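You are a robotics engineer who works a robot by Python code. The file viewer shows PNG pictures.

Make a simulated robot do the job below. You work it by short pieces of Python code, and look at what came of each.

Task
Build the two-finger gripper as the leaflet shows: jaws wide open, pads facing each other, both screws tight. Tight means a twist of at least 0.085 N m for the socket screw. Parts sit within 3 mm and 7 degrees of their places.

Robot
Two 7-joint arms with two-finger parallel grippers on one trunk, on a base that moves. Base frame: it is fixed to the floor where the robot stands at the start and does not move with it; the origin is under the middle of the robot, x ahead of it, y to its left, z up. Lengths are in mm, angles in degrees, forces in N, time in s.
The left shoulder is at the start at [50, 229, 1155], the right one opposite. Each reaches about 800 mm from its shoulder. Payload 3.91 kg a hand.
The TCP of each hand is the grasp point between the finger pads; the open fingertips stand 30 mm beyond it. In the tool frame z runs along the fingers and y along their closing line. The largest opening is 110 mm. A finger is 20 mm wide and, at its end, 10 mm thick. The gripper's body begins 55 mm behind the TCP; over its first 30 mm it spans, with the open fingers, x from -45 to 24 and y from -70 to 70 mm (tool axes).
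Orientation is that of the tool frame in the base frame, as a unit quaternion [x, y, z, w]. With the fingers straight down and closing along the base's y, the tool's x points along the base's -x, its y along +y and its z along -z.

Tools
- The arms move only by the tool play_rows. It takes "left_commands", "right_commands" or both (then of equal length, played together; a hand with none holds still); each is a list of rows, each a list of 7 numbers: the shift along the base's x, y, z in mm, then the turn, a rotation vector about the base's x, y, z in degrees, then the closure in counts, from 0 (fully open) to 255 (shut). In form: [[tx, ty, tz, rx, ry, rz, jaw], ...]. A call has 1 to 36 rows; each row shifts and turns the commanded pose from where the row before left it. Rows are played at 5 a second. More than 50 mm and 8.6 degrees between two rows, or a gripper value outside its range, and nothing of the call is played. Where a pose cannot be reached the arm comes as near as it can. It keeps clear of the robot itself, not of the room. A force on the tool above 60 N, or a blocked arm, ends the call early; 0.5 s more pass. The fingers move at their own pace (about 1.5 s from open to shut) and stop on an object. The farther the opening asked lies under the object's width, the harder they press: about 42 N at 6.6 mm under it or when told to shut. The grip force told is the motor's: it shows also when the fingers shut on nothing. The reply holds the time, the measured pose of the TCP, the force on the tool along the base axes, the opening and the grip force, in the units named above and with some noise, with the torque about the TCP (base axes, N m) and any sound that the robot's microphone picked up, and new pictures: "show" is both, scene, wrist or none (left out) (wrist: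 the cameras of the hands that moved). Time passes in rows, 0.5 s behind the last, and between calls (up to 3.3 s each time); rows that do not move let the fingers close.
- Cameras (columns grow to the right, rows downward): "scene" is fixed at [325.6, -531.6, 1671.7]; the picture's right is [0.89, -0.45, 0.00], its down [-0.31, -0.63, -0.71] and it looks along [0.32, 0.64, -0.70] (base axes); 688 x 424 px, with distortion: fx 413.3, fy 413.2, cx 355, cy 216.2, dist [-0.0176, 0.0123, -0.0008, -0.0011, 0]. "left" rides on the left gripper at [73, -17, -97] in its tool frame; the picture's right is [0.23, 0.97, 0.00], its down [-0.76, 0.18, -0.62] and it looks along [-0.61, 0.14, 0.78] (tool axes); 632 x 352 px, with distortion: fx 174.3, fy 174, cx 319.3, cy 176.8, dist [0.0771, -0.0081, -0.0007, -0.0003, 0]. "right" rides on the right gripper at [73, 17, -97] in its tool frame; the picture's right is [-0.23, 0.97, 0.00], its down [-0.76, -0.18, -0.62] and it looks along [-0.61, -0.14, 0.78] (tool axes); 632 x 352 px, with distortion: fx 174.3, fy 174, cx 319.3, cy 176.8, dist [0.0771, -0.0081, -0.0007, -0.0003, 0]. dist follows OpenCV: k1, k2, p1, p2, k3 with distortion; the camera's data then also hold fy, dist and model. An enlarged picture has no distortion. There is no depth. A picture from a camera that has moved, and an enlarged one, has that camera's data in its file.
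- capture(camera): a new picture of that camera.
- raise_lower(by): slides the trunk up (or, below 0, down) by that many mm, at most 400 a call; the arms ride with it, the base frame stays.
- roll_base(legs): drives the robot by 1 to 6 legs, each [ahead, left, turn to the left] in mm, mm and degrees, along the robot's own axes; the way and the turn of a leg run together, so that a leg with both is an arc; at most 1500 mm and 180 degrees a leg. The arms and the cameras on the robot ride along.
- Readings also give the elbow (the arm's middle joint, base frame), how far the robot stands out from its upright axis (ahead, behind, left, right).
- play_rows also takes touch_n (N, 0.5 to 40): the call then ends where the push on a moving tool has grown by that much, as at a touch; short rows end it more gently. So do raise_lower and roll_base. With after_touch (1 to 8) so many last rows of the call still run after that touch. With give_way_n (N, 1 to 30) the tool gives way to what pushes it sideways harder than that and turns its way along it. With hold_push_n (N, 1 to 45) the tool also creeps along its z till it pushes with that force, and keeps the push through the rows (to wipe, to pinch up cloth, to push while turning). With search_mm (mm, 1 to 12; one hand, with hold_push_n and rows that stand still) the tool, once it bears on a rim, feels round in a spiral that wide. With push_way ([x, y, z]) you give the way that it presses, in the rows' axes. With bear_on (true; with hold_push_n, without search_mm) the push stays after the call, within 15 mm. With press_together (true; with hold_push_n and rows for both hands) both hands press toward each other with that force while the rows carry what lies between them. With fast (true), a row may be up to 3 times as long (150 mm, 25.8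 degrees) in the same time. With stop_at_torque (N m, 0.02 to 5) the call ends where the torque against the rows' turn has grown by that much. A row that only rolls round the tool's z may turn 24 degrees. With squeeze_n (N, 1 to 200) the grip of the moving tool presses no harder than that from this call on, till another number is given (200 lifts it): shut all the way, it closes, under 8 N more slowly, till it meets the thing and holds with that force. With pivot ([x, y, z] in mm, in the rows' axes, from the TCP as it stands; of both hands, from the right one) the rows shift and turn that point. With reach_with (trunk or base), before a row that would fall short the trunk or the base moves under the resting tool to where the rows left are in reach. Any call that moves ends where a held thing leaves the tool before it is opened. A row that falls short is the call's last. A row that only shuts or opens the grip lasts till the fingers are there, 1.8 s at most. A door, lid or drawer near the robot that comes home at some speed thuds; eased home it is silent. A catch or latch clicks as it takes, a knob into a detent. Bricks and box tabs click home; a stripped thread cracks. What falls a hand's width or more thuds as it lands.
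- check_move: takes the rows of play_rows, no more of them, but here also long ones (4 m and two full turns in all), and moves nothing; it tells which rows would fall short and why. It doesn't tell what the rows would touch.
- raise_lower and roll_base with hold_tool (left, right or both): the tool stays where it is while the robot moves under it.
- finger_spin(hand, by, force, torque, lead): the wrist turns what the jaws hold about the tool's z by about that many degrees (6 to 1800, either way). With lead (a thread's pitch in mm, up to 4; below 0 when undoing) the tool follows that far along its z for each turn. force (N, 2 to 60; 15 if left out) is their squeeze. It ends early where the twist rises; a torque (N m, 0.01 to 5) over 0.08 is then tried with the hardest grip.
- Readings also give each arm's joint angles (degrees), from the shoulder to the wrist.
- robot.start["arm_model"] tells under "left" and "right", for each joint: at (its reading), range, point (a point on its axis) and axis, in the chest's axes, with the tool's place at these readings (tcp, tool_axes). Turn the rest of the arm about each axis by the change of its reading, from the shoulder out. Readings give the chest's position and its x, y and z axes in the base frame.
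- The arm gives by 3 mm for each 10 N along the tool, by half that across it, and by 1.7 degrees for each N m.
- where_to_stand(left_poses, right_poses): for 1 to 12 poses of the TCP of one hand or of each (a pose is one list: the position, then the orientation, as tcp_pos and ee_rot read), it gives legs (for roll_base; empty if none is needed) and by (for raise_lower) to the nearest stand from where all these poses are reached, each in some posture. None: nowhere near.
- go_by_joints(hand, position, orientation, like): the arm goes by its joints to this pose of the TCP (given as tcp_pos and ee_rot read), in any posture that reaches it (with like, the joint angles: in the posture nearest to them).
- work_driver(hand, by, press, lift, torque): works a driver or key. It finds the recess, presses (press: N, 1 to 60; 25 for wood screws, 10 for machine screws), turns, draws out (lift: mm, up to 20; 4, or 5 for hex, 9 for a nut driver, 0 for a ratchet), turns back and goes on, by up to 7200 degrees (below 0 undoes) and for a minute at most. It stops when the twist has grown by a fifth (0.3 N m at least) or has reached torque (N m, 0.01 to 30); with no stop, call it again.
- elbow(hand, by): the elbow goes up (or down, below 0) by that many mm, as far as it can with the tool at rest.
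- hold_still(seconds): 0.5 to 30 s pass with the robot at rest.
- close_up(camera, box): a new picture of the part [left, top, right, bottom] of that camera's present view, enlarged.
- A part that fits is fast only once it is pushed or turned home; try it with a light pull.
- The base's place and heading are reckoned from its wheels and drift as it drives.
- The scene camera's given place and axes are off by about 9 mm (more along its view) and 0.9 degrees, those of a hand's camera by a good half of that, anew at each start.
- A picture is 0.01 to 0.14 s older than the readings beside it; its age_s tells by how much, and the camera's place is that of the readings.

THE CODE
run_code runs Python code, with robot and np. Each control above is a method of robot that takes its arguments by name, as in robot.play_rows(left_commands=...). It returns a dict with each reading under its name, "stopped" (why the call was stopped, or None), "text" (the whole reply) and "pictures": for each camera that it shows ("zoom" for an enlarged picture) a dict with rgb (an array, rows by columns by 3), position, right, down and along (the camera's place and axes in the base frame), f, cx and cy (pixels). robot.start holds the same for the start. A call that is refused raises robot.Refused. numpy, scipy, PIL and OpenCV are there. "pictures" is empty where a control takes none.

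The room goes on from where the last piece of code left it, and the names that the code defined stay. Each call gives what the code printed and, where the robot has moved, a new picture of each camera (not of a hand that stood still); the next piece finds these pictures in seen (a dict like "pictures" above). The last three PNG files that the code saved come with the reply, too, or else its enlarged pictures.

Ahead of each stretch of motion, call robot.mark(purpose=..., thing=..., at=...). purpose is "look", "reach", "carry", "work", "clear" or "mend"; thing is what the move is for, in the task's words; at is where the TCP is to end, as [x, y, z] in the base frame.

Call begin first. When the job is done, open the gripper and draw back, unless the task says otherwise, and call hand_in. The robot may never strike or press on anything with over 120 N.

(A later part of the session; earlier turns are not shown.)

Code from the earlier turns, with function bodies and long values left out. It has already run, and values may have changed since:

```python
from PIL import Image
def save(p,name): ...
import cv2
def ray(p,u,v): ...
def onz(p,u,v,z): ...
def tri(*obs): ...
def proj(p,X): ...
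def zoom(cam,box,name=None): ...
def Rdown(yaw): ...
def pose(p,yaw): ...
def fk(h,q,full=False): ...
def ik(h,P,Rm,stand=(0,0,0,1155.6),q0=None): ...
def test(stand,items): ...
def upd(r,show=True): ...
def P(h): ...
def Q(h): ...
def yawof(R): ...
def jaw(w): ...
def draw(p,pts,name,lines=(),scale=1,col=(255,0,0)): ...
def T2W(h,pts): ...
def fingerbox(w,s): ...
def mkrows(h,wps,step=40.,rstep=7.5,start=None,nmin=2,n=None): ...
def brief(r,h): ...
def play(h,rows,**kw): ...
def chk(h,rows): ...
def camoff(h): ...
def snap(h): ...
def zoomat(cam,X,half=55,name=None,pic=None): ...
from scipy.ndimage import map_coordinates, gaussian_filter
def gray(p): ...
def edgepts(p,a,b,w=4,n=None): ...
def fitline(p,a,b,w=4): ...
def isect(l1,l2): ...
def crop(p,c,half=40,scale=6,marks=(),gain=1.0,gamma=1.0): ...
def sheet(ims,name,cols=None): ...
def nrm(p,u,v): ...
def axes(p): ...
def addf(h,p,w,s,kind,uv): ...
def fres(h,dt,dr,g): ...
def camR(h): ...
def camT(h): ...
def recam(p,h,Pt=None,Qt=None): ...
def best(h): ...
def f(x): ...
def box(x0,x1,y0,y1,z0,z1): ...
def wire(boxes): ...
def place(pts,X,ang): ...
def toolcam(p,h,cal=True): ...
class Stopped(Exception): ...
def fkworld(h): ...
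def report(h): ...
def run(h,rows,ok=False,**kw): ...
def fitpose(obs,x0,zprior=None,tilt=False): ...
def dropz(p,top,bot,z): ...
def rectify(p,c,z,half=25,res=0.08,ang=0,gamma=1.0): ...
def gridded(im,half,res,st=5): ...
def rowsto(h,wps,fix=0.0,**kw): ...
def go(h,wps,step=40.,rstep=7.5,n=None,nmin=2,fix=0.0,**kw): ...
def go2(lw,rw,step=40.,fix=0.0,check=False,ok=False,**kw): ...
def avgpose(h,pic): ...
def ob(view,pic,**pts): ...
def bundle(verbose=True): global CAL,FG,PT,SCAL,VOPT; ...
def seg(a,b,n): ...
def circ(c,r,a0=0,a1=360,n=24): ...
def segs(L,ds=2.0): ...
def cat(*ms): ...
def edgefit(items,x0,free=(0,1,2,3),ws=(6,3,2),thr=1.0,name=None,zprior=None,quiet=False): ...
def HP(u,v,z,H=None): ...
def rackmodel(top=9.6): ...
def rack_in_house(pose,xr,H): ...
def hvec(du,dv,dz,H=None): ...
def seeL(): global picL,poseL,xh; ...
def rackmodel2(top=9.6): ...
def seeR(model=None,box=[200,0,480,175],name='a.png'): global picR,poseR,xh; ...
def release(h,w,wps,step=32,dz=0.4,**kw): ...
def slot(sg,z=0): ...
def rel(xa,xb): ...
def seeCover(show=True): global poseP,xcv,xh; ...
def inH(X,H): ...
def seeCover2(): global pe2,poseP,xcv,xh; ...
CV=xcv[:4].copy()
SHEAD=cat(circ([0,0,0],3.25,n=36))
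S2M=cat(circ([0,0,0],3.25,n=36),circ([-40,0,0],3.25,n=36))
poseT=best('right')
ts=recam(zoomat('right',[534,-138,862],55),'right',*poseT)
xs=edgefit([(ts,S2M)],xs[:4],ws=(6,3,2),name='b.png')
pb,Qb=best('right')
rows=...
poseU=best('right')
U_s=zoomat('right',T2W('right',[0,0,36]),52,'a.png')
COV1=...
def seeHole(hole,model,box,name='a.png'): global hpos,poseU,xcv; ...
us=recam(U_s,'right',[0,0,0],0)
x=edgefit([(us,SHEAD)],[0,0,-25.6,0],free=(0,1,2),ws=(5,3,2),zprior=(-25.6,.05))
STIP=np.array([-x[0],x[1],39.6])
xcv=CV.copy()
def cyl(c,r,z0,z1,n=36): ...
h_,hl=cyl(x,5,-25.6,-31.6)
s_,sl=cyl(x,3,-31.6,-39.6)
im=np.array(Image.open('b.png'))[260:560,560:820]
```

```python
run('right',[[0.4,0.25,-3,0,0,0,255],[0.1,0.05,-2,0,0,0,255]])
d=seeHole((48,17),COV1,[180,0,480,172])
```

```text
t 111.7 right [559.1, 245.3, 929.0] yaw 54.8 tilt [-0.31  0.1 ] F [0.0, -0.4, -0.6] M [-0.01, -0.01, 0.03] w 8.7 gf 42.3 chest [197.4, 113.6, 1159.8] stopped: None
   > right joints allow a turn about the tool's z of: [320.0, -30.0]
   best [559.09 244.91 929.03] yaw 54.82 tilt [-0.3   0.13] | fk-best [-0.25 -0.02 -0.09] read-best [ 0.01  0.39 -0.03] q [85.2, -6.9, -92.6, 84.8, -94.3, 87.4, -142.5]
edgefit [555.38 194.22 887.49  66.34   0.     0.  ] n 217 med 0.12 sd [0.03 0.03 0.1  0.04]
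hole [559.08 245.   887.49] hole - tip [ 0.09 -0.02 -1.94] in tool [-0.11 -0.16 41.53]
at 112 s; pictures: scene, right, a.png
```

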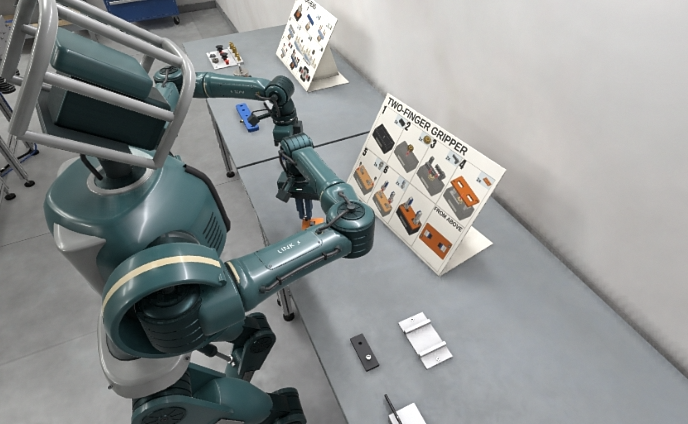

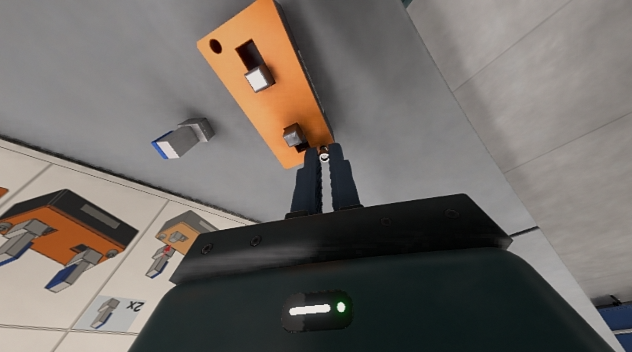

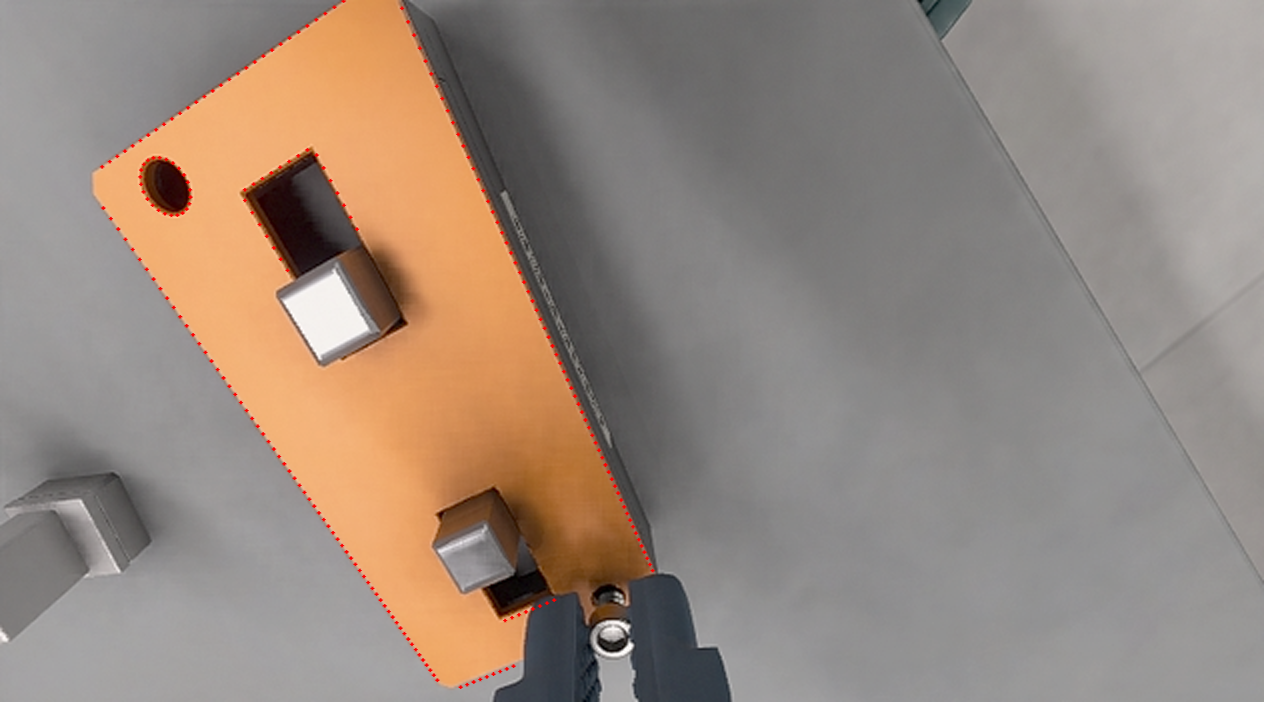

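```python
run('right',[[0,0,-1.4,0,0,0,255]]*8,ok=True,touch_n=4)
d=seeHole((48,17),COV1,[180,0,480,172])
U_s=zoomat('right',T2W('right',[0,0,36]),52,'b.png')
```

```text
t 113.6 right [560.2, 243.7, 922.2] yaw 54.8 tilt [-0.21  0.15] F [0.9, 0.4, -0.3] M [-0.03, 0.03, 0.0] w 8.7 gf 42.2 chest [197.4, 113.6, 1159.7] stopped: stopped in row 7 (right hand): the force on the tool changed by as much as was asked; the commanded pose now lies on the row's line, as far along as the tool got
   > right joints allow a turn about the tool's z of: [320.0, -30.0]
   > stopped in row 7 (right hand): the force on the tool changed by as much as was asked; the commanded pose now lies on the row's line, as far along as the tool got
   best [559.81 244.47 922.65] yaw 54.86 tilt [-0.22  0.18] | fk-best [-0.38  0.24  0.05] read-best [ 0.39 -0.77 -0.45] q [84.7, -6.9, -93.2, 84.6, -94.8, 86.8, -142.7]
edgefit [555.65 194.25 887.11  66.24   0.     0.  ] n 209 med 0.11 sd [0.03 0.03 0.1  0.04]
hole [559.43 245.03 887.11] hole - tip [-0.33  0.41  4.05] in tool [-0.22  0.46 35.55]
at 114 s; pictures: scene, right, a.png, b.png
```

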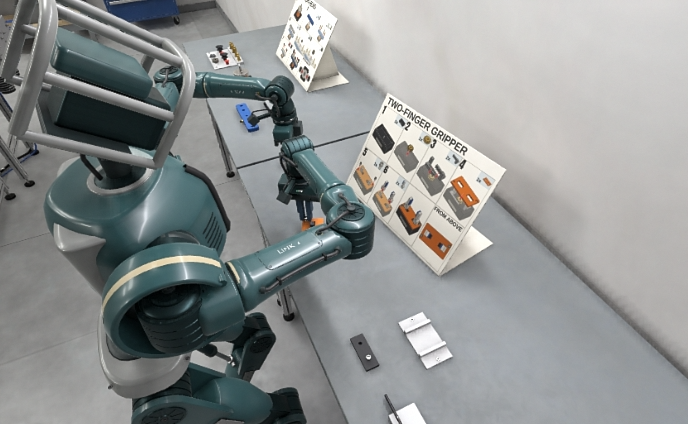

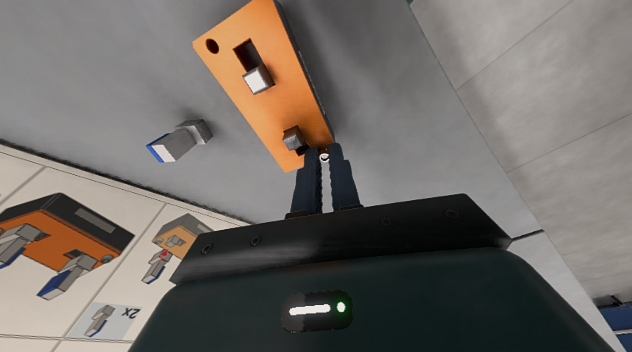

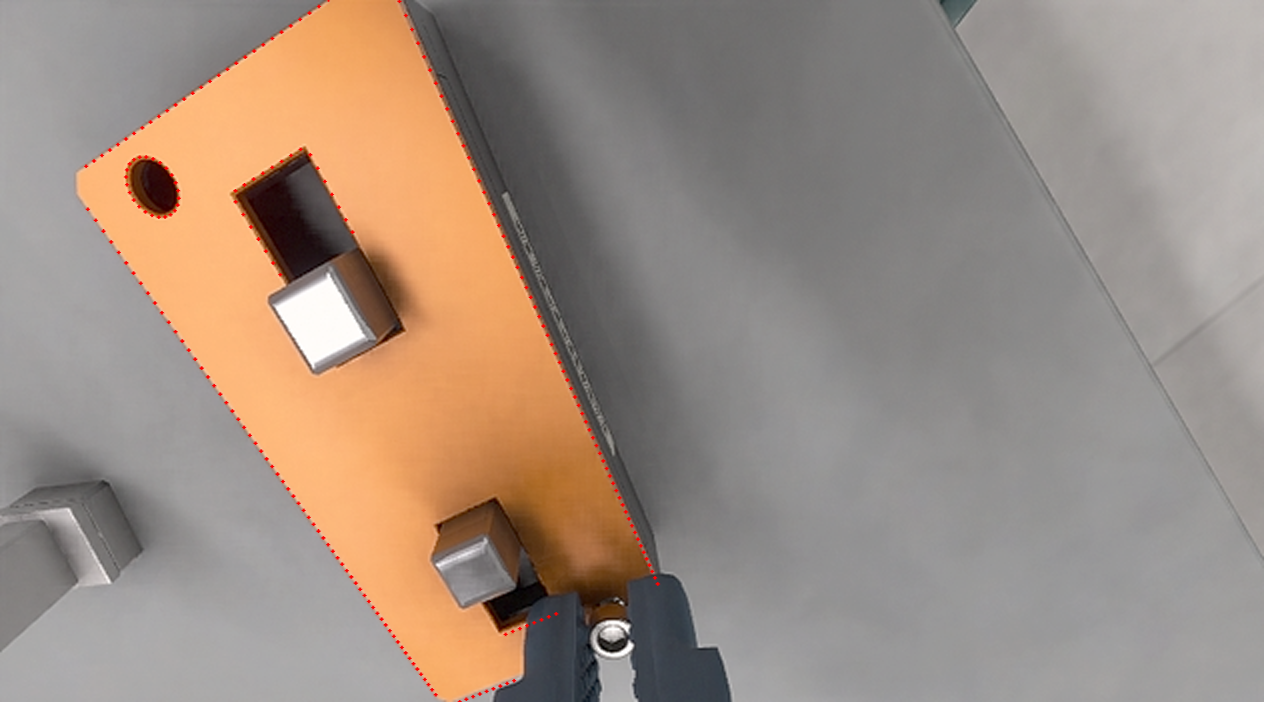

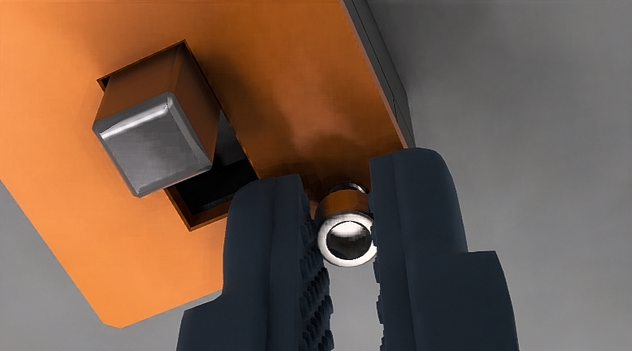

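```python
robot.mark(purpose='work',thing='first screw',at=[559.5,244.7,919])
rows=[[0,0,0,0,0,0,255]]+[[0,0,0,0,0,-t,255] for t in [10,18]+[22]*10+[14,8]]
chk('right',rows)
run('right',rows,ok=True,hold_push_n=4,stop_at_torque=0.09)
poseU=best('right');V_c=zoom('right',[200,20,460,215],'a.png');V_l=zoomat('left',HP(20,0,885,CV),90,'b.png');V_s=zoomat('right',T2W('right',[0,0,36]),52,'c.png')
```

```text
15 rows: every row is in reach
t 117.2 right [560.2, 244.6, 921.5] yaw 144.5 tilt [0. 0.] F [-0.3, 0.5, 4.4] M [-0.07, 0.01, 0.04] w 8.6 gf 42.0 chest [197.1, 113.4, 1159.8] stopped: None
   > right joints allow a turn about the tool's z of: [50.0, -300.0]
   best [559.31 244.85 921.87] yaw 144.58 tilt [-0.06  0.04] | fk-best [-0.71  0.09 -0.05] read-best [ 0.89 -0.25 -0.37] q [76.5, -7.1, -85.2, 84.7, -103.9, 95.0, 126.4]
at 117 s; pictures: scene, right, a.png, b.png, c.png
```

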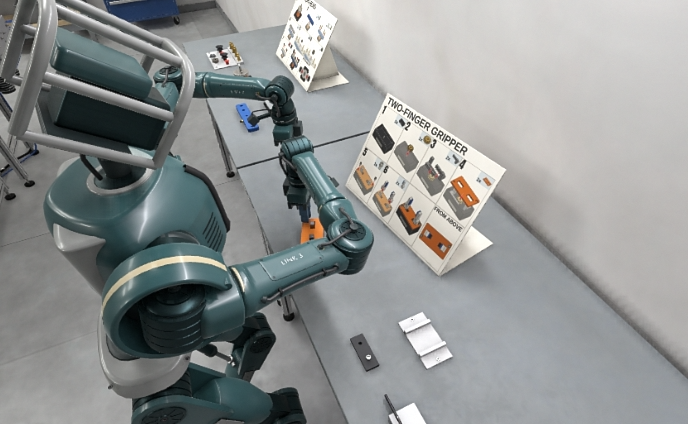

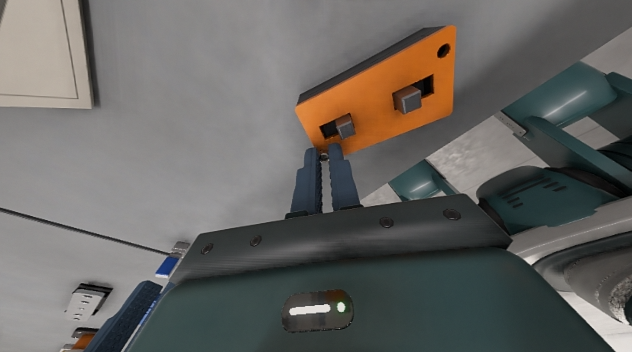

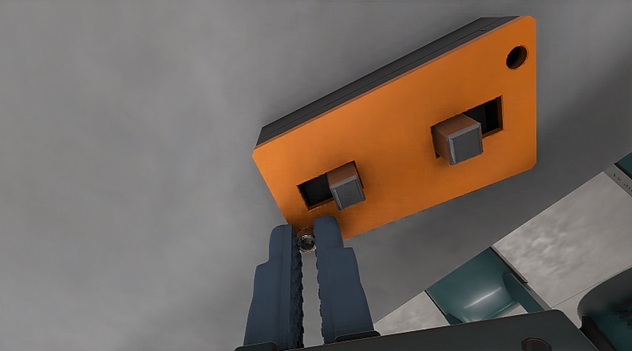

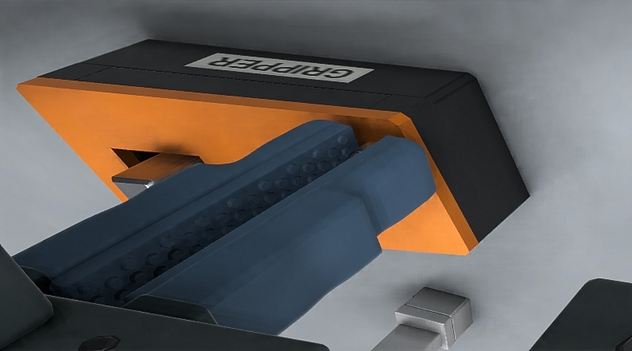

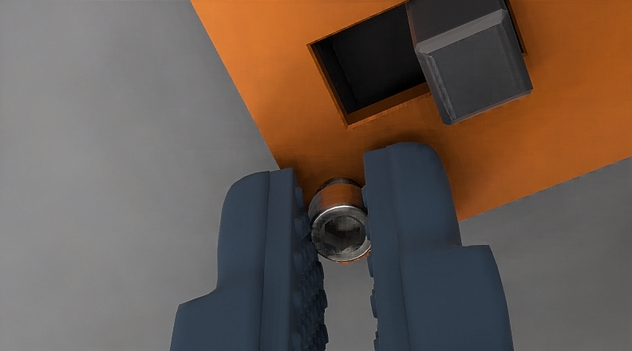

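```python
COV2=cat(segs([([-50,27.9,0],[25,27.9,0]),([-50,-27.9,0],[50,-27.9,0]),([-54,-24,0],[-54,24,0]),([54,-24,0],[54,5,0]),([-42.6,-6,0],[-42.6,6,0]),([-41.5,6.9,0],[-33,6.9,0]),([-41.5,-6.9,0],[-31,-6.9,0]),([42.6,-6,0],[42.6,6,0]),([31,-6.9,0],[41.5,-6.9,0])],1.5),circ([-48,-17,0],3.7))
def headgap(hole,model,box,zt=None,name='a.png'):
    global xcv
    pose=best('right');pc=recam(zoom('right',box),'right',*pose)
    xcv=edgefit([(pc,model)],xcv[:4],ws=(8,4,2),name=name)
    hp=HP(*hole,xcv[2],xcv);ht=pose[1].inv().apply(hp-pose[0])
    ps=recam(zoomat('right',T2W('right',[0,0,30]),52),'right',[0,0,0],0)
    # head centre ray, intersected with the screw's axis
    x=edgefit([(ps,SHEAD)],[-ht[0],ht[1],-(zt or 25.6),0],free=(1,2),ws=(6,3,2),name='b.png')
    x2=edgefit([(ps,SHEAD)],x[:4],free=(0,1,2),ws=(2,),quiet=True)
    print('hole in tool',ht,'head top in tool z %.2f (free fit %s)'%(-x[2],x2[:3]),'gap under head %.2f'%(ht[2]+x[2]-6),'housing',xcv[:4]);return ht,x
ht,x=headgap((48,17),COV2,[260,10,500,180])
```

```text
edgefit [557.7  195.   889.26  66.04   0.     0.  ] n 185 med 0.06 sd [0.04 0.03 0.08 0.03]
edgefit [ -1.42  -1.29 -24.91   0.     0.     0.  ] n 20 med 0.54 sd [0.06 0.08]
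hole in tool [ 1.42 -2.1  32.62] head top in tool z 24.91 (free fit [ -0.24  -1.47 -26.9 ]) gap under head 1.71 housing [557.7  195.   889.26  66.04]
at 117 s; pictures: a.png, b.png
```

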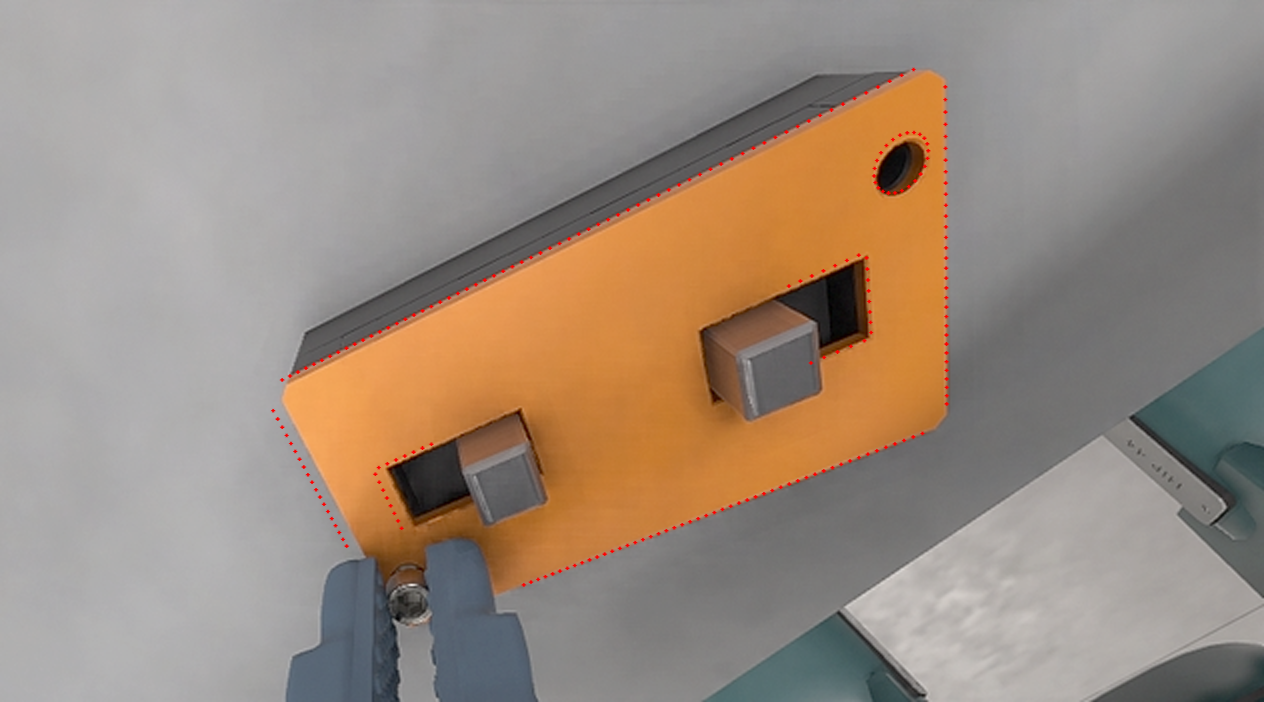

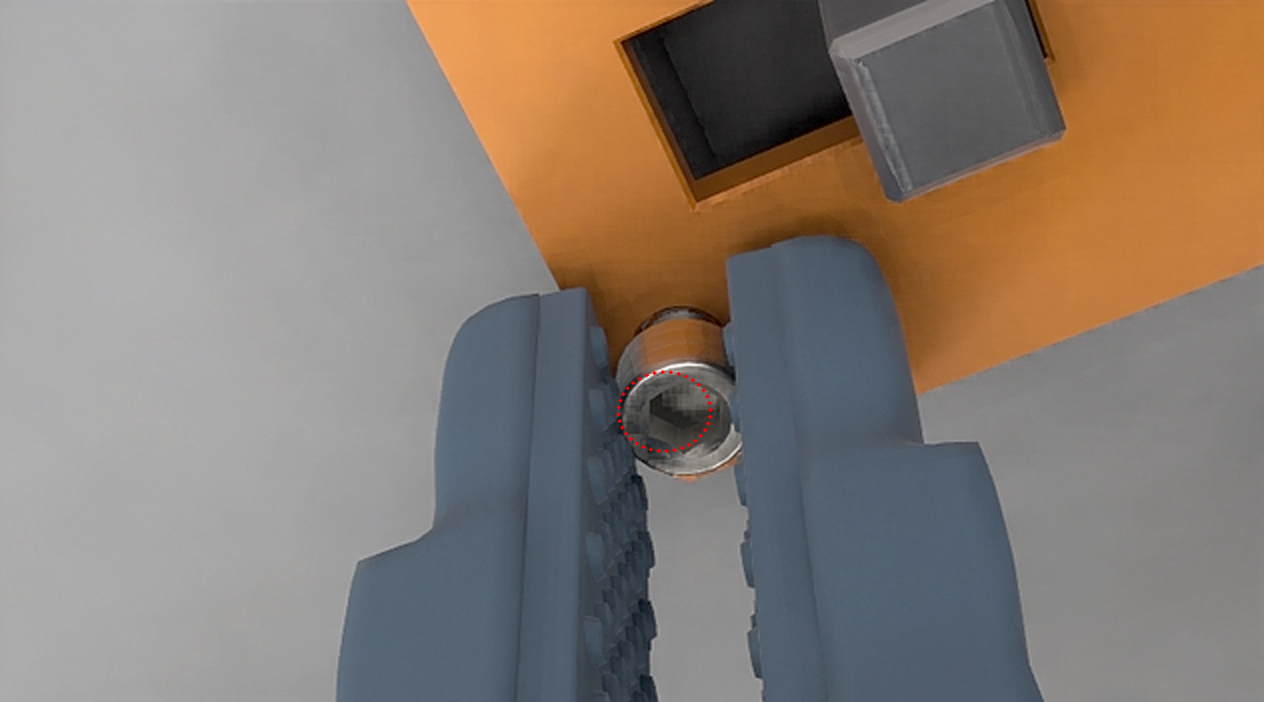

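```python
CT=4.6
def orange(p):
    q=dict(p);a=gaussian_filter(p['rgb'].astype(float),(0.6,0.6,0));o=np.clip((a[...,0]-a[...,2])/(a[...,0]+a[...,2]+20),0,0.22)*500
    q['_g']=np.stack([o,o*0,o*0],-1);return q
def covmodel(p,x):
    c=inH(p['position'],x);L=[]
    for sg in (1,-1):
        z=-CT if sg*c[1]>27.9 else 0;L.append(([-50,sg*27.9,z],[50,sg*27.9,z]))
        z=-CT if sg*c[0]>54 else 0;L.append(([sg*54,-24,z],[sg*54,24,z]))
    return segs(L,1.5)
def covtop(p,x):
    return segs([([-50,sg*27.9,0],[50,sg*27.9,0]) for sg in (1,-1)]+[([sg*54,-24,0],[sg*54,24,0]) for sg in (1,-1)],1.5)
def fitcover(pc,x0,name='a.png',ws=(14,7,3),holes=((-48,-17),(48,17))):
    x=edgefit([(orange(pc),covmodel(pc,x0))],x0[:4],ws=ws,thr=8,quiet=True)
    M=cat(covtop(pc,x),segs([([sg*42.6,-6,0],[sg*42.6,6,0]) for sg in (1,-1)],1.5),*[circ([*h,0],3.7) for h in holes])
    return edgefit([(pc,M)],x[:4],ws=(2,1.5),name=name)
def headgap(hole,box,zt=25.6,name='a.png'):
    global xcv
    pose=best('right');pc=recam(zoom('right',box),'right',*pose)
    xcv=fitcover(pc,xcv,name,holes=((-hole[0],-hole[1]),))
    hp=HP(*hole,xcv[2],xcv);ht=pose[1].inv().apply(hp-pose[0])
    ps=recam(zoomat('right',T2W('right',[0,0,30]),52),'right',[0,0,0],0)
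    x=edgefit([(ps,SHEAD)],[-ht[0],ht[1],-zt,0],free=(1,2),ws=(5,3,2),name='b.png')
    print('hole in tool',ht,'head top in tool z %.2f'%(-x[2]),'gap under head %.2f'%(ht[2]+x[2]-6),'housing',xcv[:4]);return ht,x
xcv=np.array([555.65,194.25,887.11,66.24])
ht,x=headgap((48,17),[260,10,500,180])
```

```text
edgefit [557.63 194.94 889.14  66.     0.     0.  ] n 168 med 0.08 sd [0.05 0.04 0.09 0.04]
edgefit [ -1.43  -1.32 -24.89   0.     0.     0.  ] n 22 med 0.71 sd [0.06 0.08]
hole in tool [ 1.43 -2.03 32.73] head top in tool z 24.89 gap under head 1.84 housing [557.63 194.94 889.14  66.  ]
at 117 s; pictures: a.png, b.png
```

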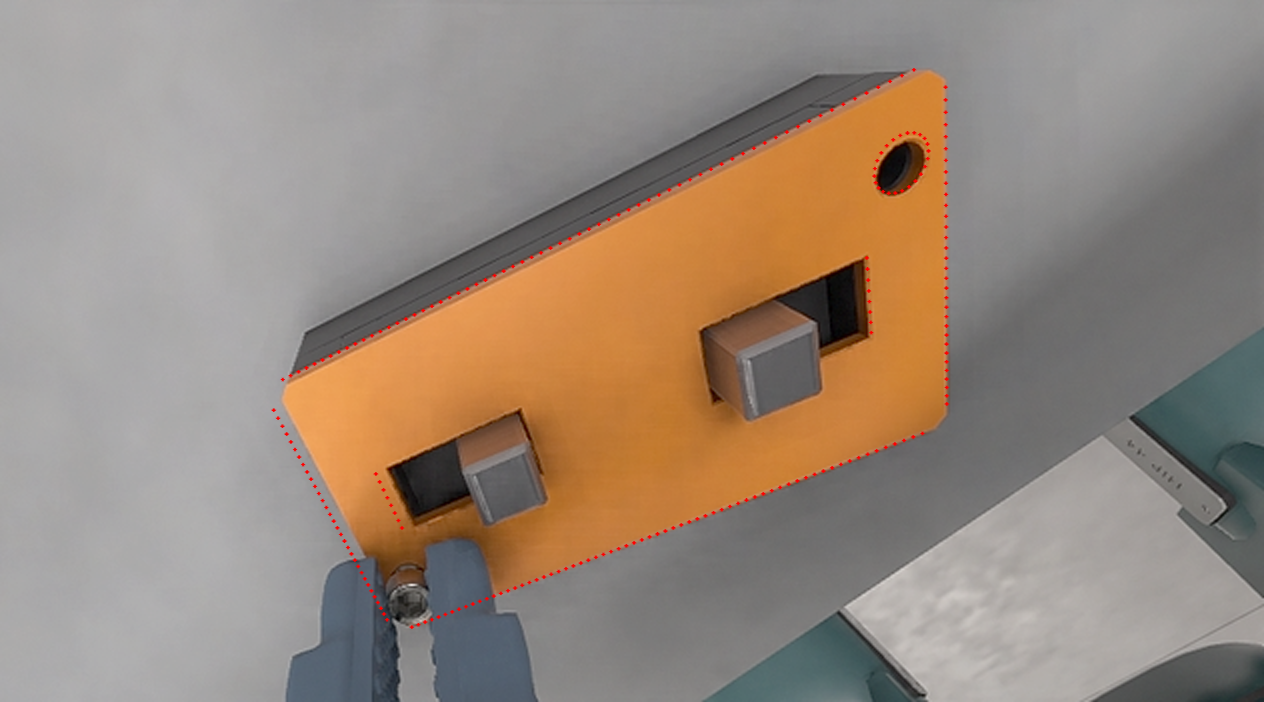

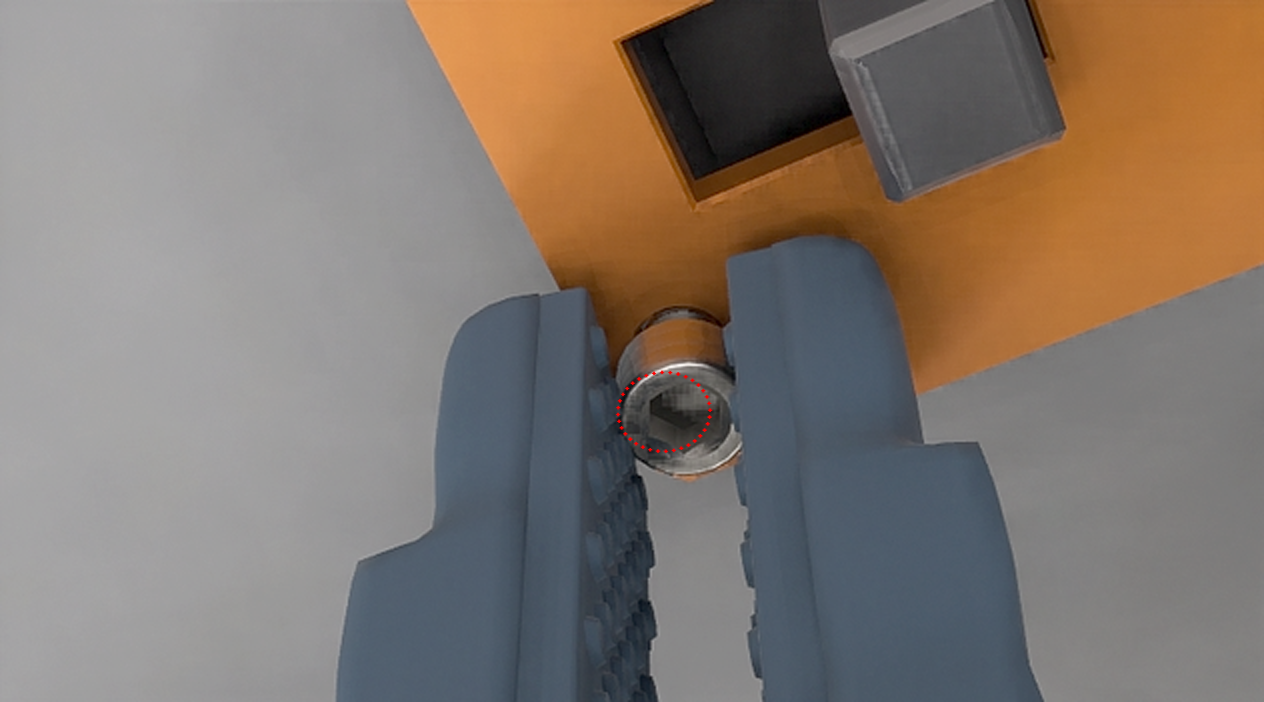

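```python
pose=best('right');pc=recam(zoom('right',[260,10,500,180]),'right',*pose)
x=fitpose([(pc,[[-48,-17,0],[-42.6,-6.9,0],[-42.6,6.9,0],[42.6,-6.9,0],[42.6,6.9,0]],[(450.3,83),(432,129.5),(434,169),(193.5,233),(207,262)])],[555.6,194.2,887,66.2])
x1=edgefit([(orange(pc),covmodel(pc,x))],x[:4],ws=(5,3,2),thr=8,name='a.png')
def fitcover(pc,x0,name='a.png',ws=(12,6,3,2),holes=()):
    op=orange(pc);bestx=None
    def score(x):
        M,T=covmodel(pc,x);uv=proj(pc,place(M,x[:3],x[3]));g=op['_g'][...,0];gy,gx=np.gradient(g);m=np.hypot(gx,gy)
        return map_coordinates(m,[uv[:,1],uv[:,0]],order=1,mode='constant').clip(0,15).mean()
    c=[edgefit([(op,covmodel(pc,x0))],np.array(x0[:4])+[0,0,dz,0],ws=w,thr=8,quiet=True) for dz,w in ((0,ws),(0,ws[1:]),(-1.5,ws[1:]),(1,ws[1:]))]
    x=max(c,key=score)
    M=cat(covmodel(pc,x),*[circ([*h,0],3.7) for h in holes])
    return edgefit([(op,covmodel(pc,x))]+[(pc,circ([*h,0],3.7)) for h in holes],x[:4],ws=(2,),name=name,thr=3)
xcv=x1.copy();ht,x=headgap((48,17),[260,10,500,180],name=None)
```

```text
fit [555.04 194.12 884.75  65.82] rms 1.06 sd [0.32 0.18 0.58 0.27]
edgefit [557.05 194.89 889.27  65.98   0.     0.  ] n 155 med 0.07 sd [0.05 0.04 0.09 0.03]
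edgefit [557.06 194.89 889.27  65.97   0.     0.  ] n 171 med 0.09 sd [0.05 0.04 0.09 0.03]
edgefit [ -1.01  -1.11 -24.94   0.     0.     0.  ] n 29 med 0.81 sd [0.04 0.09]
hole in tool [ 1.01 -1.67 32.61] head top in tool z 24.94 gap under head 1.67 housing [557.06 194.89 889.27  65.97]
at 117 s; pictures: a.png, b.png
```

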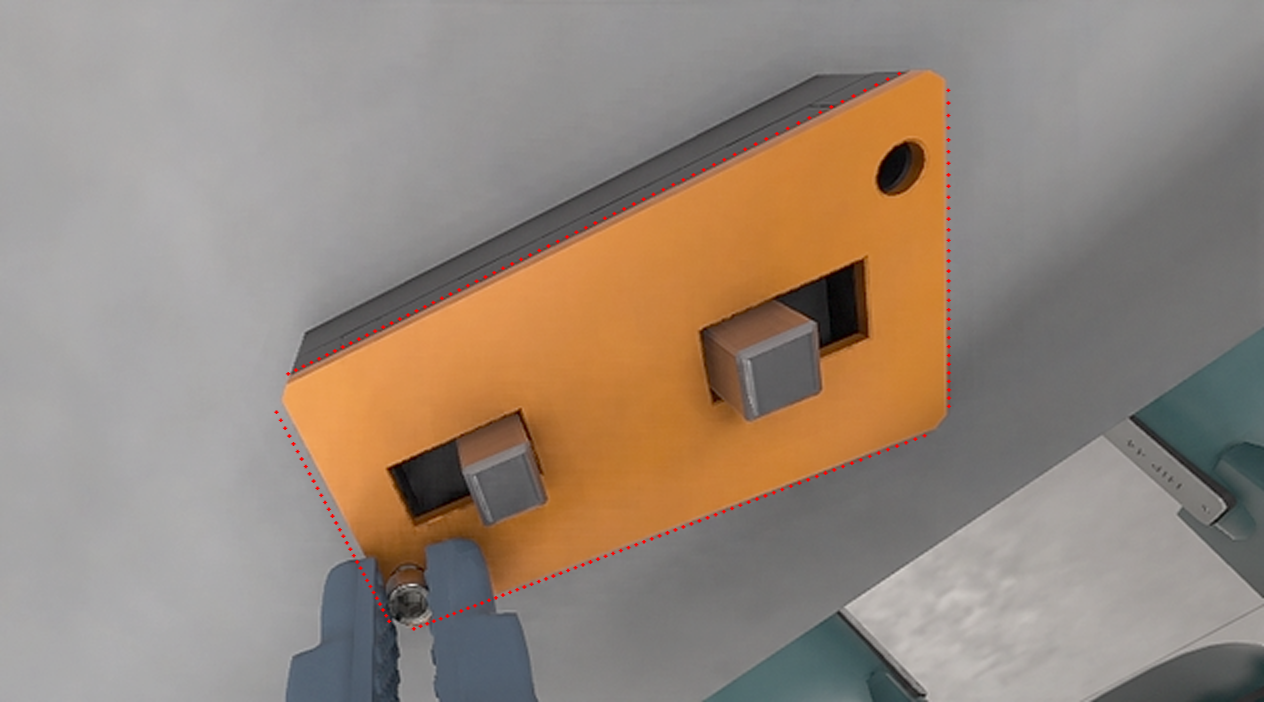

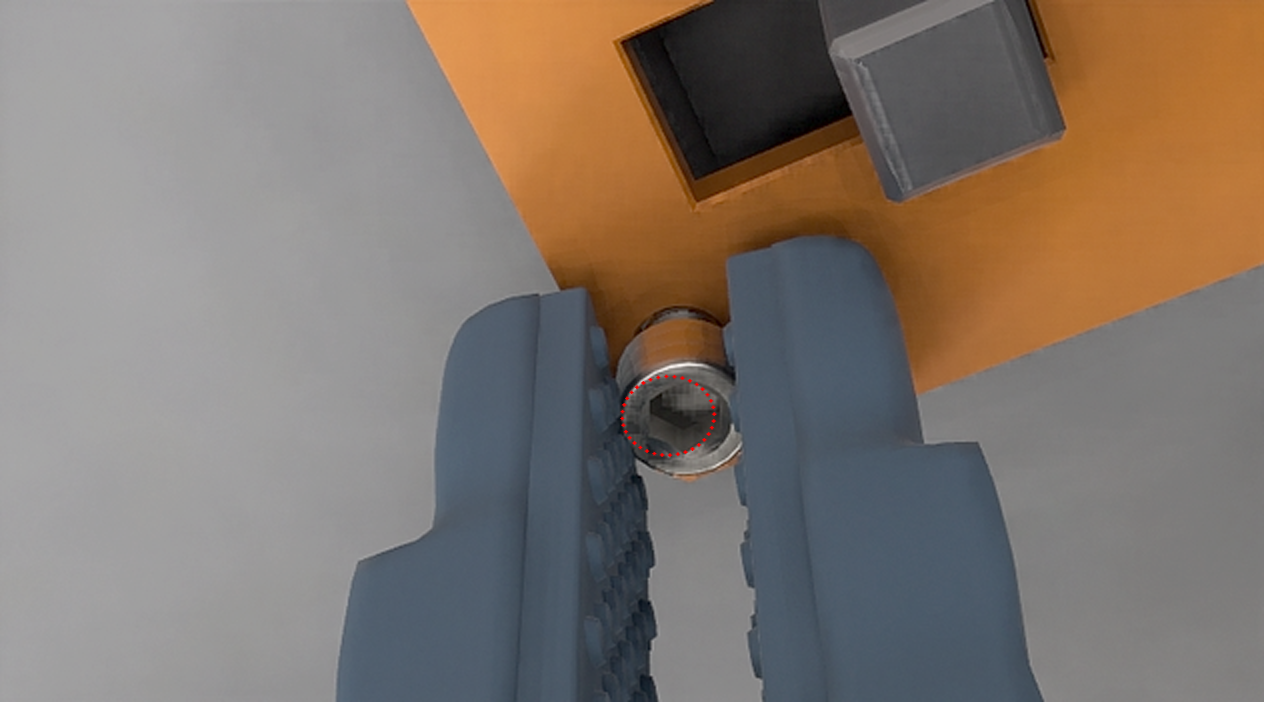

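```python
def fitcover(pc,x0,name='a.png',holes=(),z0=886.6):
    g=gray(pc);m=np.sqrt((np.gradient(g,axis=0)**2+np.gradient(g,axis=1)**2).sum(2))
    def model(x): return cat(covmodel(pc,x),segs([([sg*42.6,-6,0],[sg*42.6,6,0]) for sg in (1,-1)],1.0),*[circ([*h,0],3.7) for h in holes])
    def score(x):
        M,T=model(x);uv=proj(pc,place(M,x[:3],x[3]));return map_coordinates(m,[uv[:,1],uv[:,0]],order=1,mode='constant').clip(0,12).mean()
    xo=edgefit([(orange(pc),covmodel(pc,x0))],[x0[0],x0[1],z0,x0[3]],free=(0,1,3),ws=(20,8,4),thr=8,quiet=True)
    c=[edgefit([(pc,model(x0))],s0,ws=w,quiet=True) for s0,w in ((xo[:4],(4,2)),(xo[:4],(2,2)),(np.r_[x0[:2],z0,x0[3]],(5,3,2)))]
    x=max(c,key=score)
    return edgefit([(pc,model(x))],x[:4],ws=(1.5,),name=name)
xcv=np.array([555.65,194.25,887.11,66.24]);ht,x=headgap((48,17),[260,10,500,180])
```

```text
edgefit [555.66 194.25 886.52  66.02   0.     0.  ] n 210 med 0.23 sd [0.03 0.03 0.07 0.04]
edgefit [ -0.21  -0.04 -25.1    0.     0.     0.  ] n 28 med 0.18 sd [0.02 0.05]
hole in tool [ 0.21 -0.32 35.35] head top in tool z 25.10 gap under head 4.25 housing [555.66 194.25 886.52  66.02]
at 117 s; pictures: a.png, b.png
```

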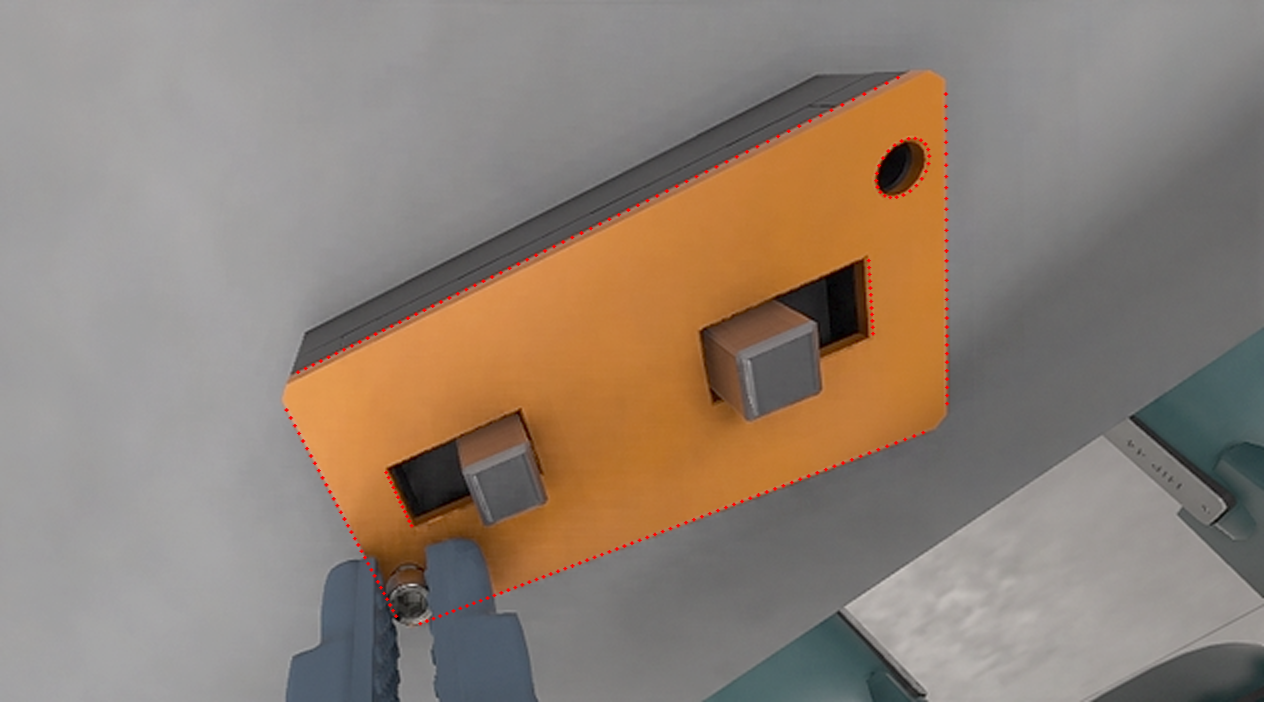

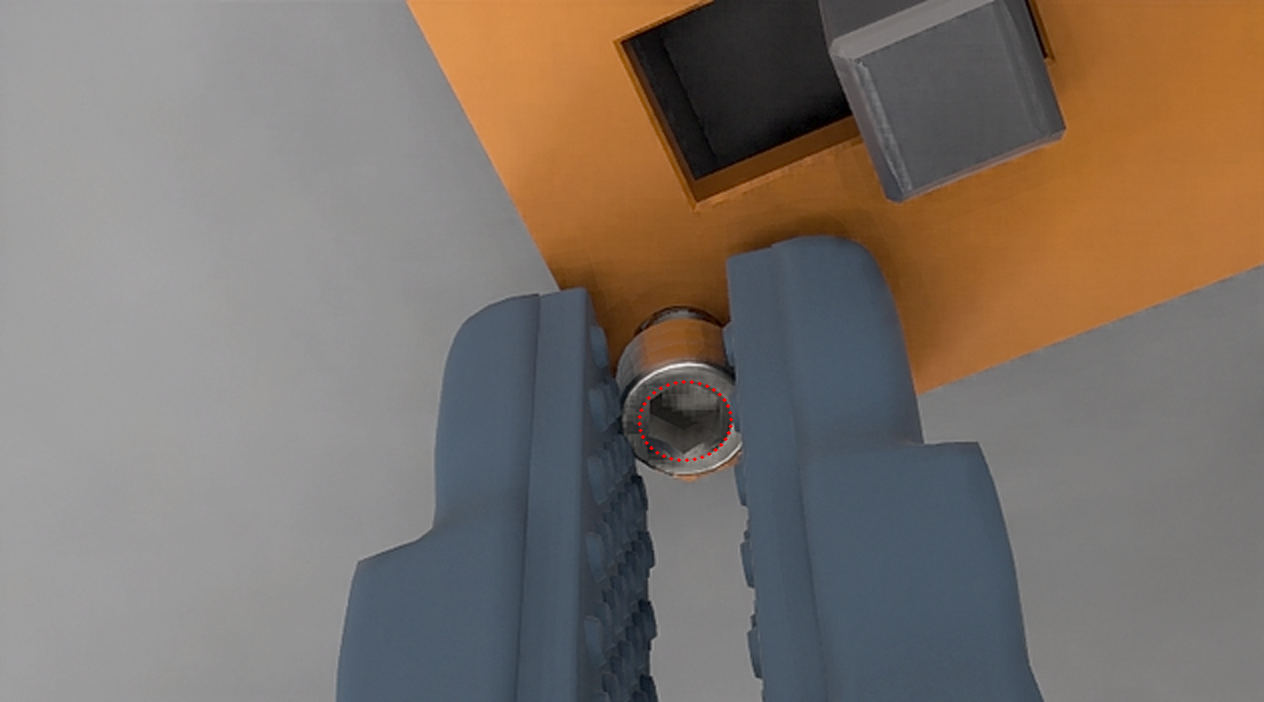

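```python
def prof(tot,mx=23.):
    n=int(np.ceil(abs(tot)/mx))+1
    v=np.minimum(1,np.minimum(np.arange(n)+1,n-np.arange(n))/1.9);v=v/v.sum()*tot
    return v if np.abs(v).max()<23.9 else prof(tot,mx-1)
def back(ang,dz=0.0,w=14.0):
    rows=[[0,0,0,0,0,0,jaw(w)]]+([[0,0,dz,0,0,0,jaw(w)]] if dz else [])+[[0,0,0,0,0,float(t),jaw(w)] for t in prof(ang)]
    return run('right',rows)
def fwd(ang,push=3,tq=0.08,mx=23.):
    rows=[[0,0,0,0,0,0,255]]+[[0,0,0,0,0,-float(t),255] for t in prof(ang,mx)]
    return run('right',rows,ok=True,hold_push_n=push,stop_at_torque=tq)
back(270,dz=0.6)
ht,x=headgap((48,17),[180,0,480,172])
```

```text
t 120.9 right [560.8, 245.1, 921.2] yaw 54.9 tilt [-0.05  0.1 ] F [0.5, -0.8, -0.2] M [-0.02, 0.0, 0.0] w 13.7 gf 0.0 chest [197.4, 113.6, 1159.7] stopped: None
   > right joints allow a turn about the tool's z of: [320.0, -30.0]
   best [559.8  244.39 921.18] yaw 54.92 tilt [-0.05  0.12] | fk-best [-0.16  0.   -0.07] read-best [1.   0.71 0.02] q [86.4, -7.0, -95.2, 84.7, -93.1, 84.8, -142.5]
edgefit [555.97 193.93 886.17  66.17   0.     0.  ] n 211 med 0.12 sd [0.03 0.03 0.08 0.04]
edgefit [  0.22   0.35 -24.4    0.     0.     0.  ] n 35 med 0.08 sd [0.02 0.04]
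hole in tool [-0.22  0.11 35.01] head top in tool z 24.40 gap under head 4.61 housing [555.97 193.93 886.17  66.17]
at 121 s; pictures: scene, right, a.png, b.png
```

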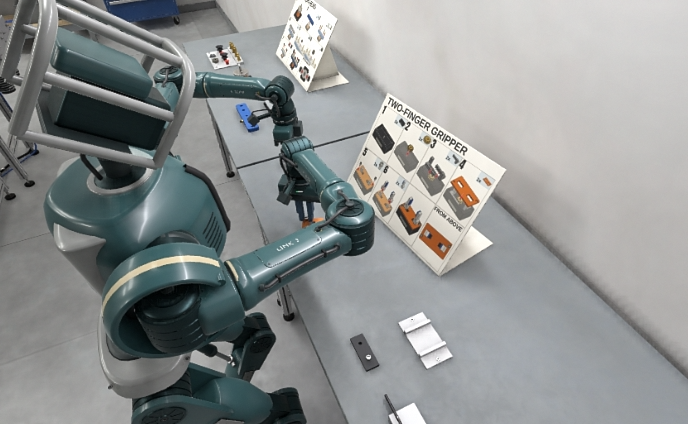

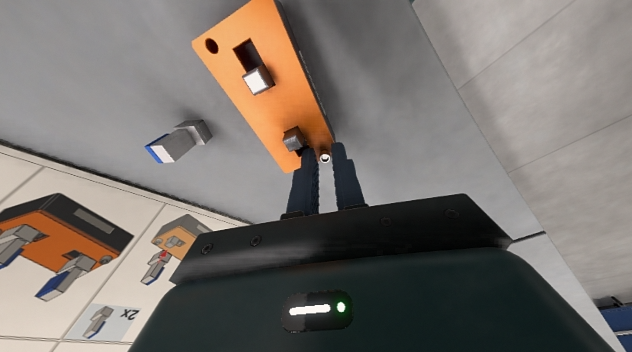

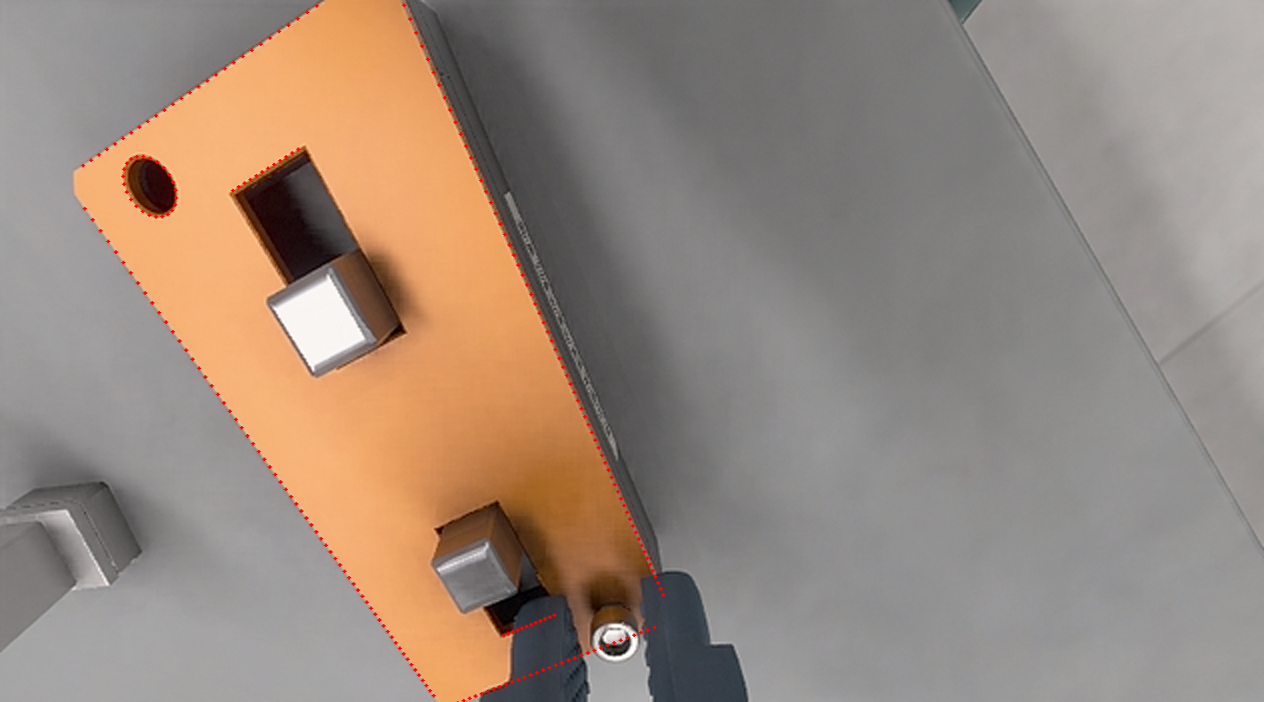

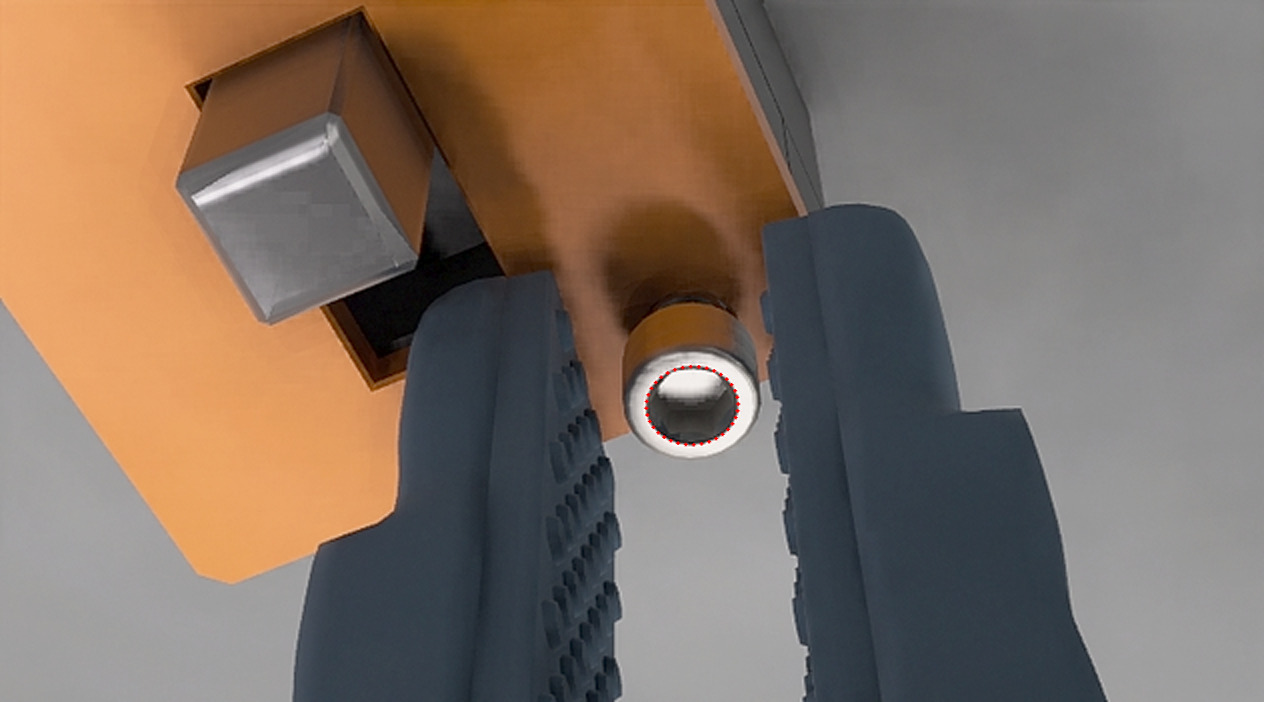

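```python
r=fwd(270,push=4)
if not r['stopped']:
    back(270,dz=0.9)
    ht,x=headgap((48,17),[180,0,480,172],name=None)
```

```text
t 125.0 right [560.8, 243.8, 921.1] yaw 144.7 tilt [0.03 0.11] F [-0.5, 0.0, 3.3] M [-0.01, 0.05, 0.03] w 8.3 gf 42.1 chest [197.3, 113.5, 1159.7] stopped: None
   > right joints allow a turn about the tool's z of: [50.0, -300.0]
   best [560.18 244.04 920.3 ] yaw 144.67 tilt [-0.02  0.02] | fk-best [-0.39  0.19 -0.41] read-best [ 0.62 -0.24  0.8 ] q [80.8, -6.8, -89.8, 84.6, -99.2, 90.4, 127.1]
t 128.6 right [561.3, 244.2, 921.0] yaw 55.0 tilt [-0.1  -0.05] F [0.3, -0.4, -0.6] M [0.02, -0.04, 0.01] w 13.7 gf 0.0 chest [197.4, 113.5, 1159.8] stopped: None
   > right joints allow a turn about the tool's z of: [320.0, -30.0]
   best [560.3  244.7  920.28] yaw 55.06 tilt [-0.17 -0.02] | fk-best [-0.42  0.24 -0.15] read-best [ 1.   -0.5   0.72] q [87.3, -7.3, -96.3, 84.3, -91.9, 83.8, -142.8]
edgefit [556.36 193.72 886.12  65.92   0.     0.  ] n 219 med 0.11 sd [0.03 0.03 0.07 0.04]
edgefit [ -0.05   0.1  -24.46   0.     0.     0.  ] n 35 med 0.07 sd [0.02 0.04]
hole in tool [ 0.05 -0.3  34.16] head top in tool z 24.46 gap under head 3.70 housing [556.36 193.72 886.12  65.92]
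at 129 s; pictures: scene, b.png
```

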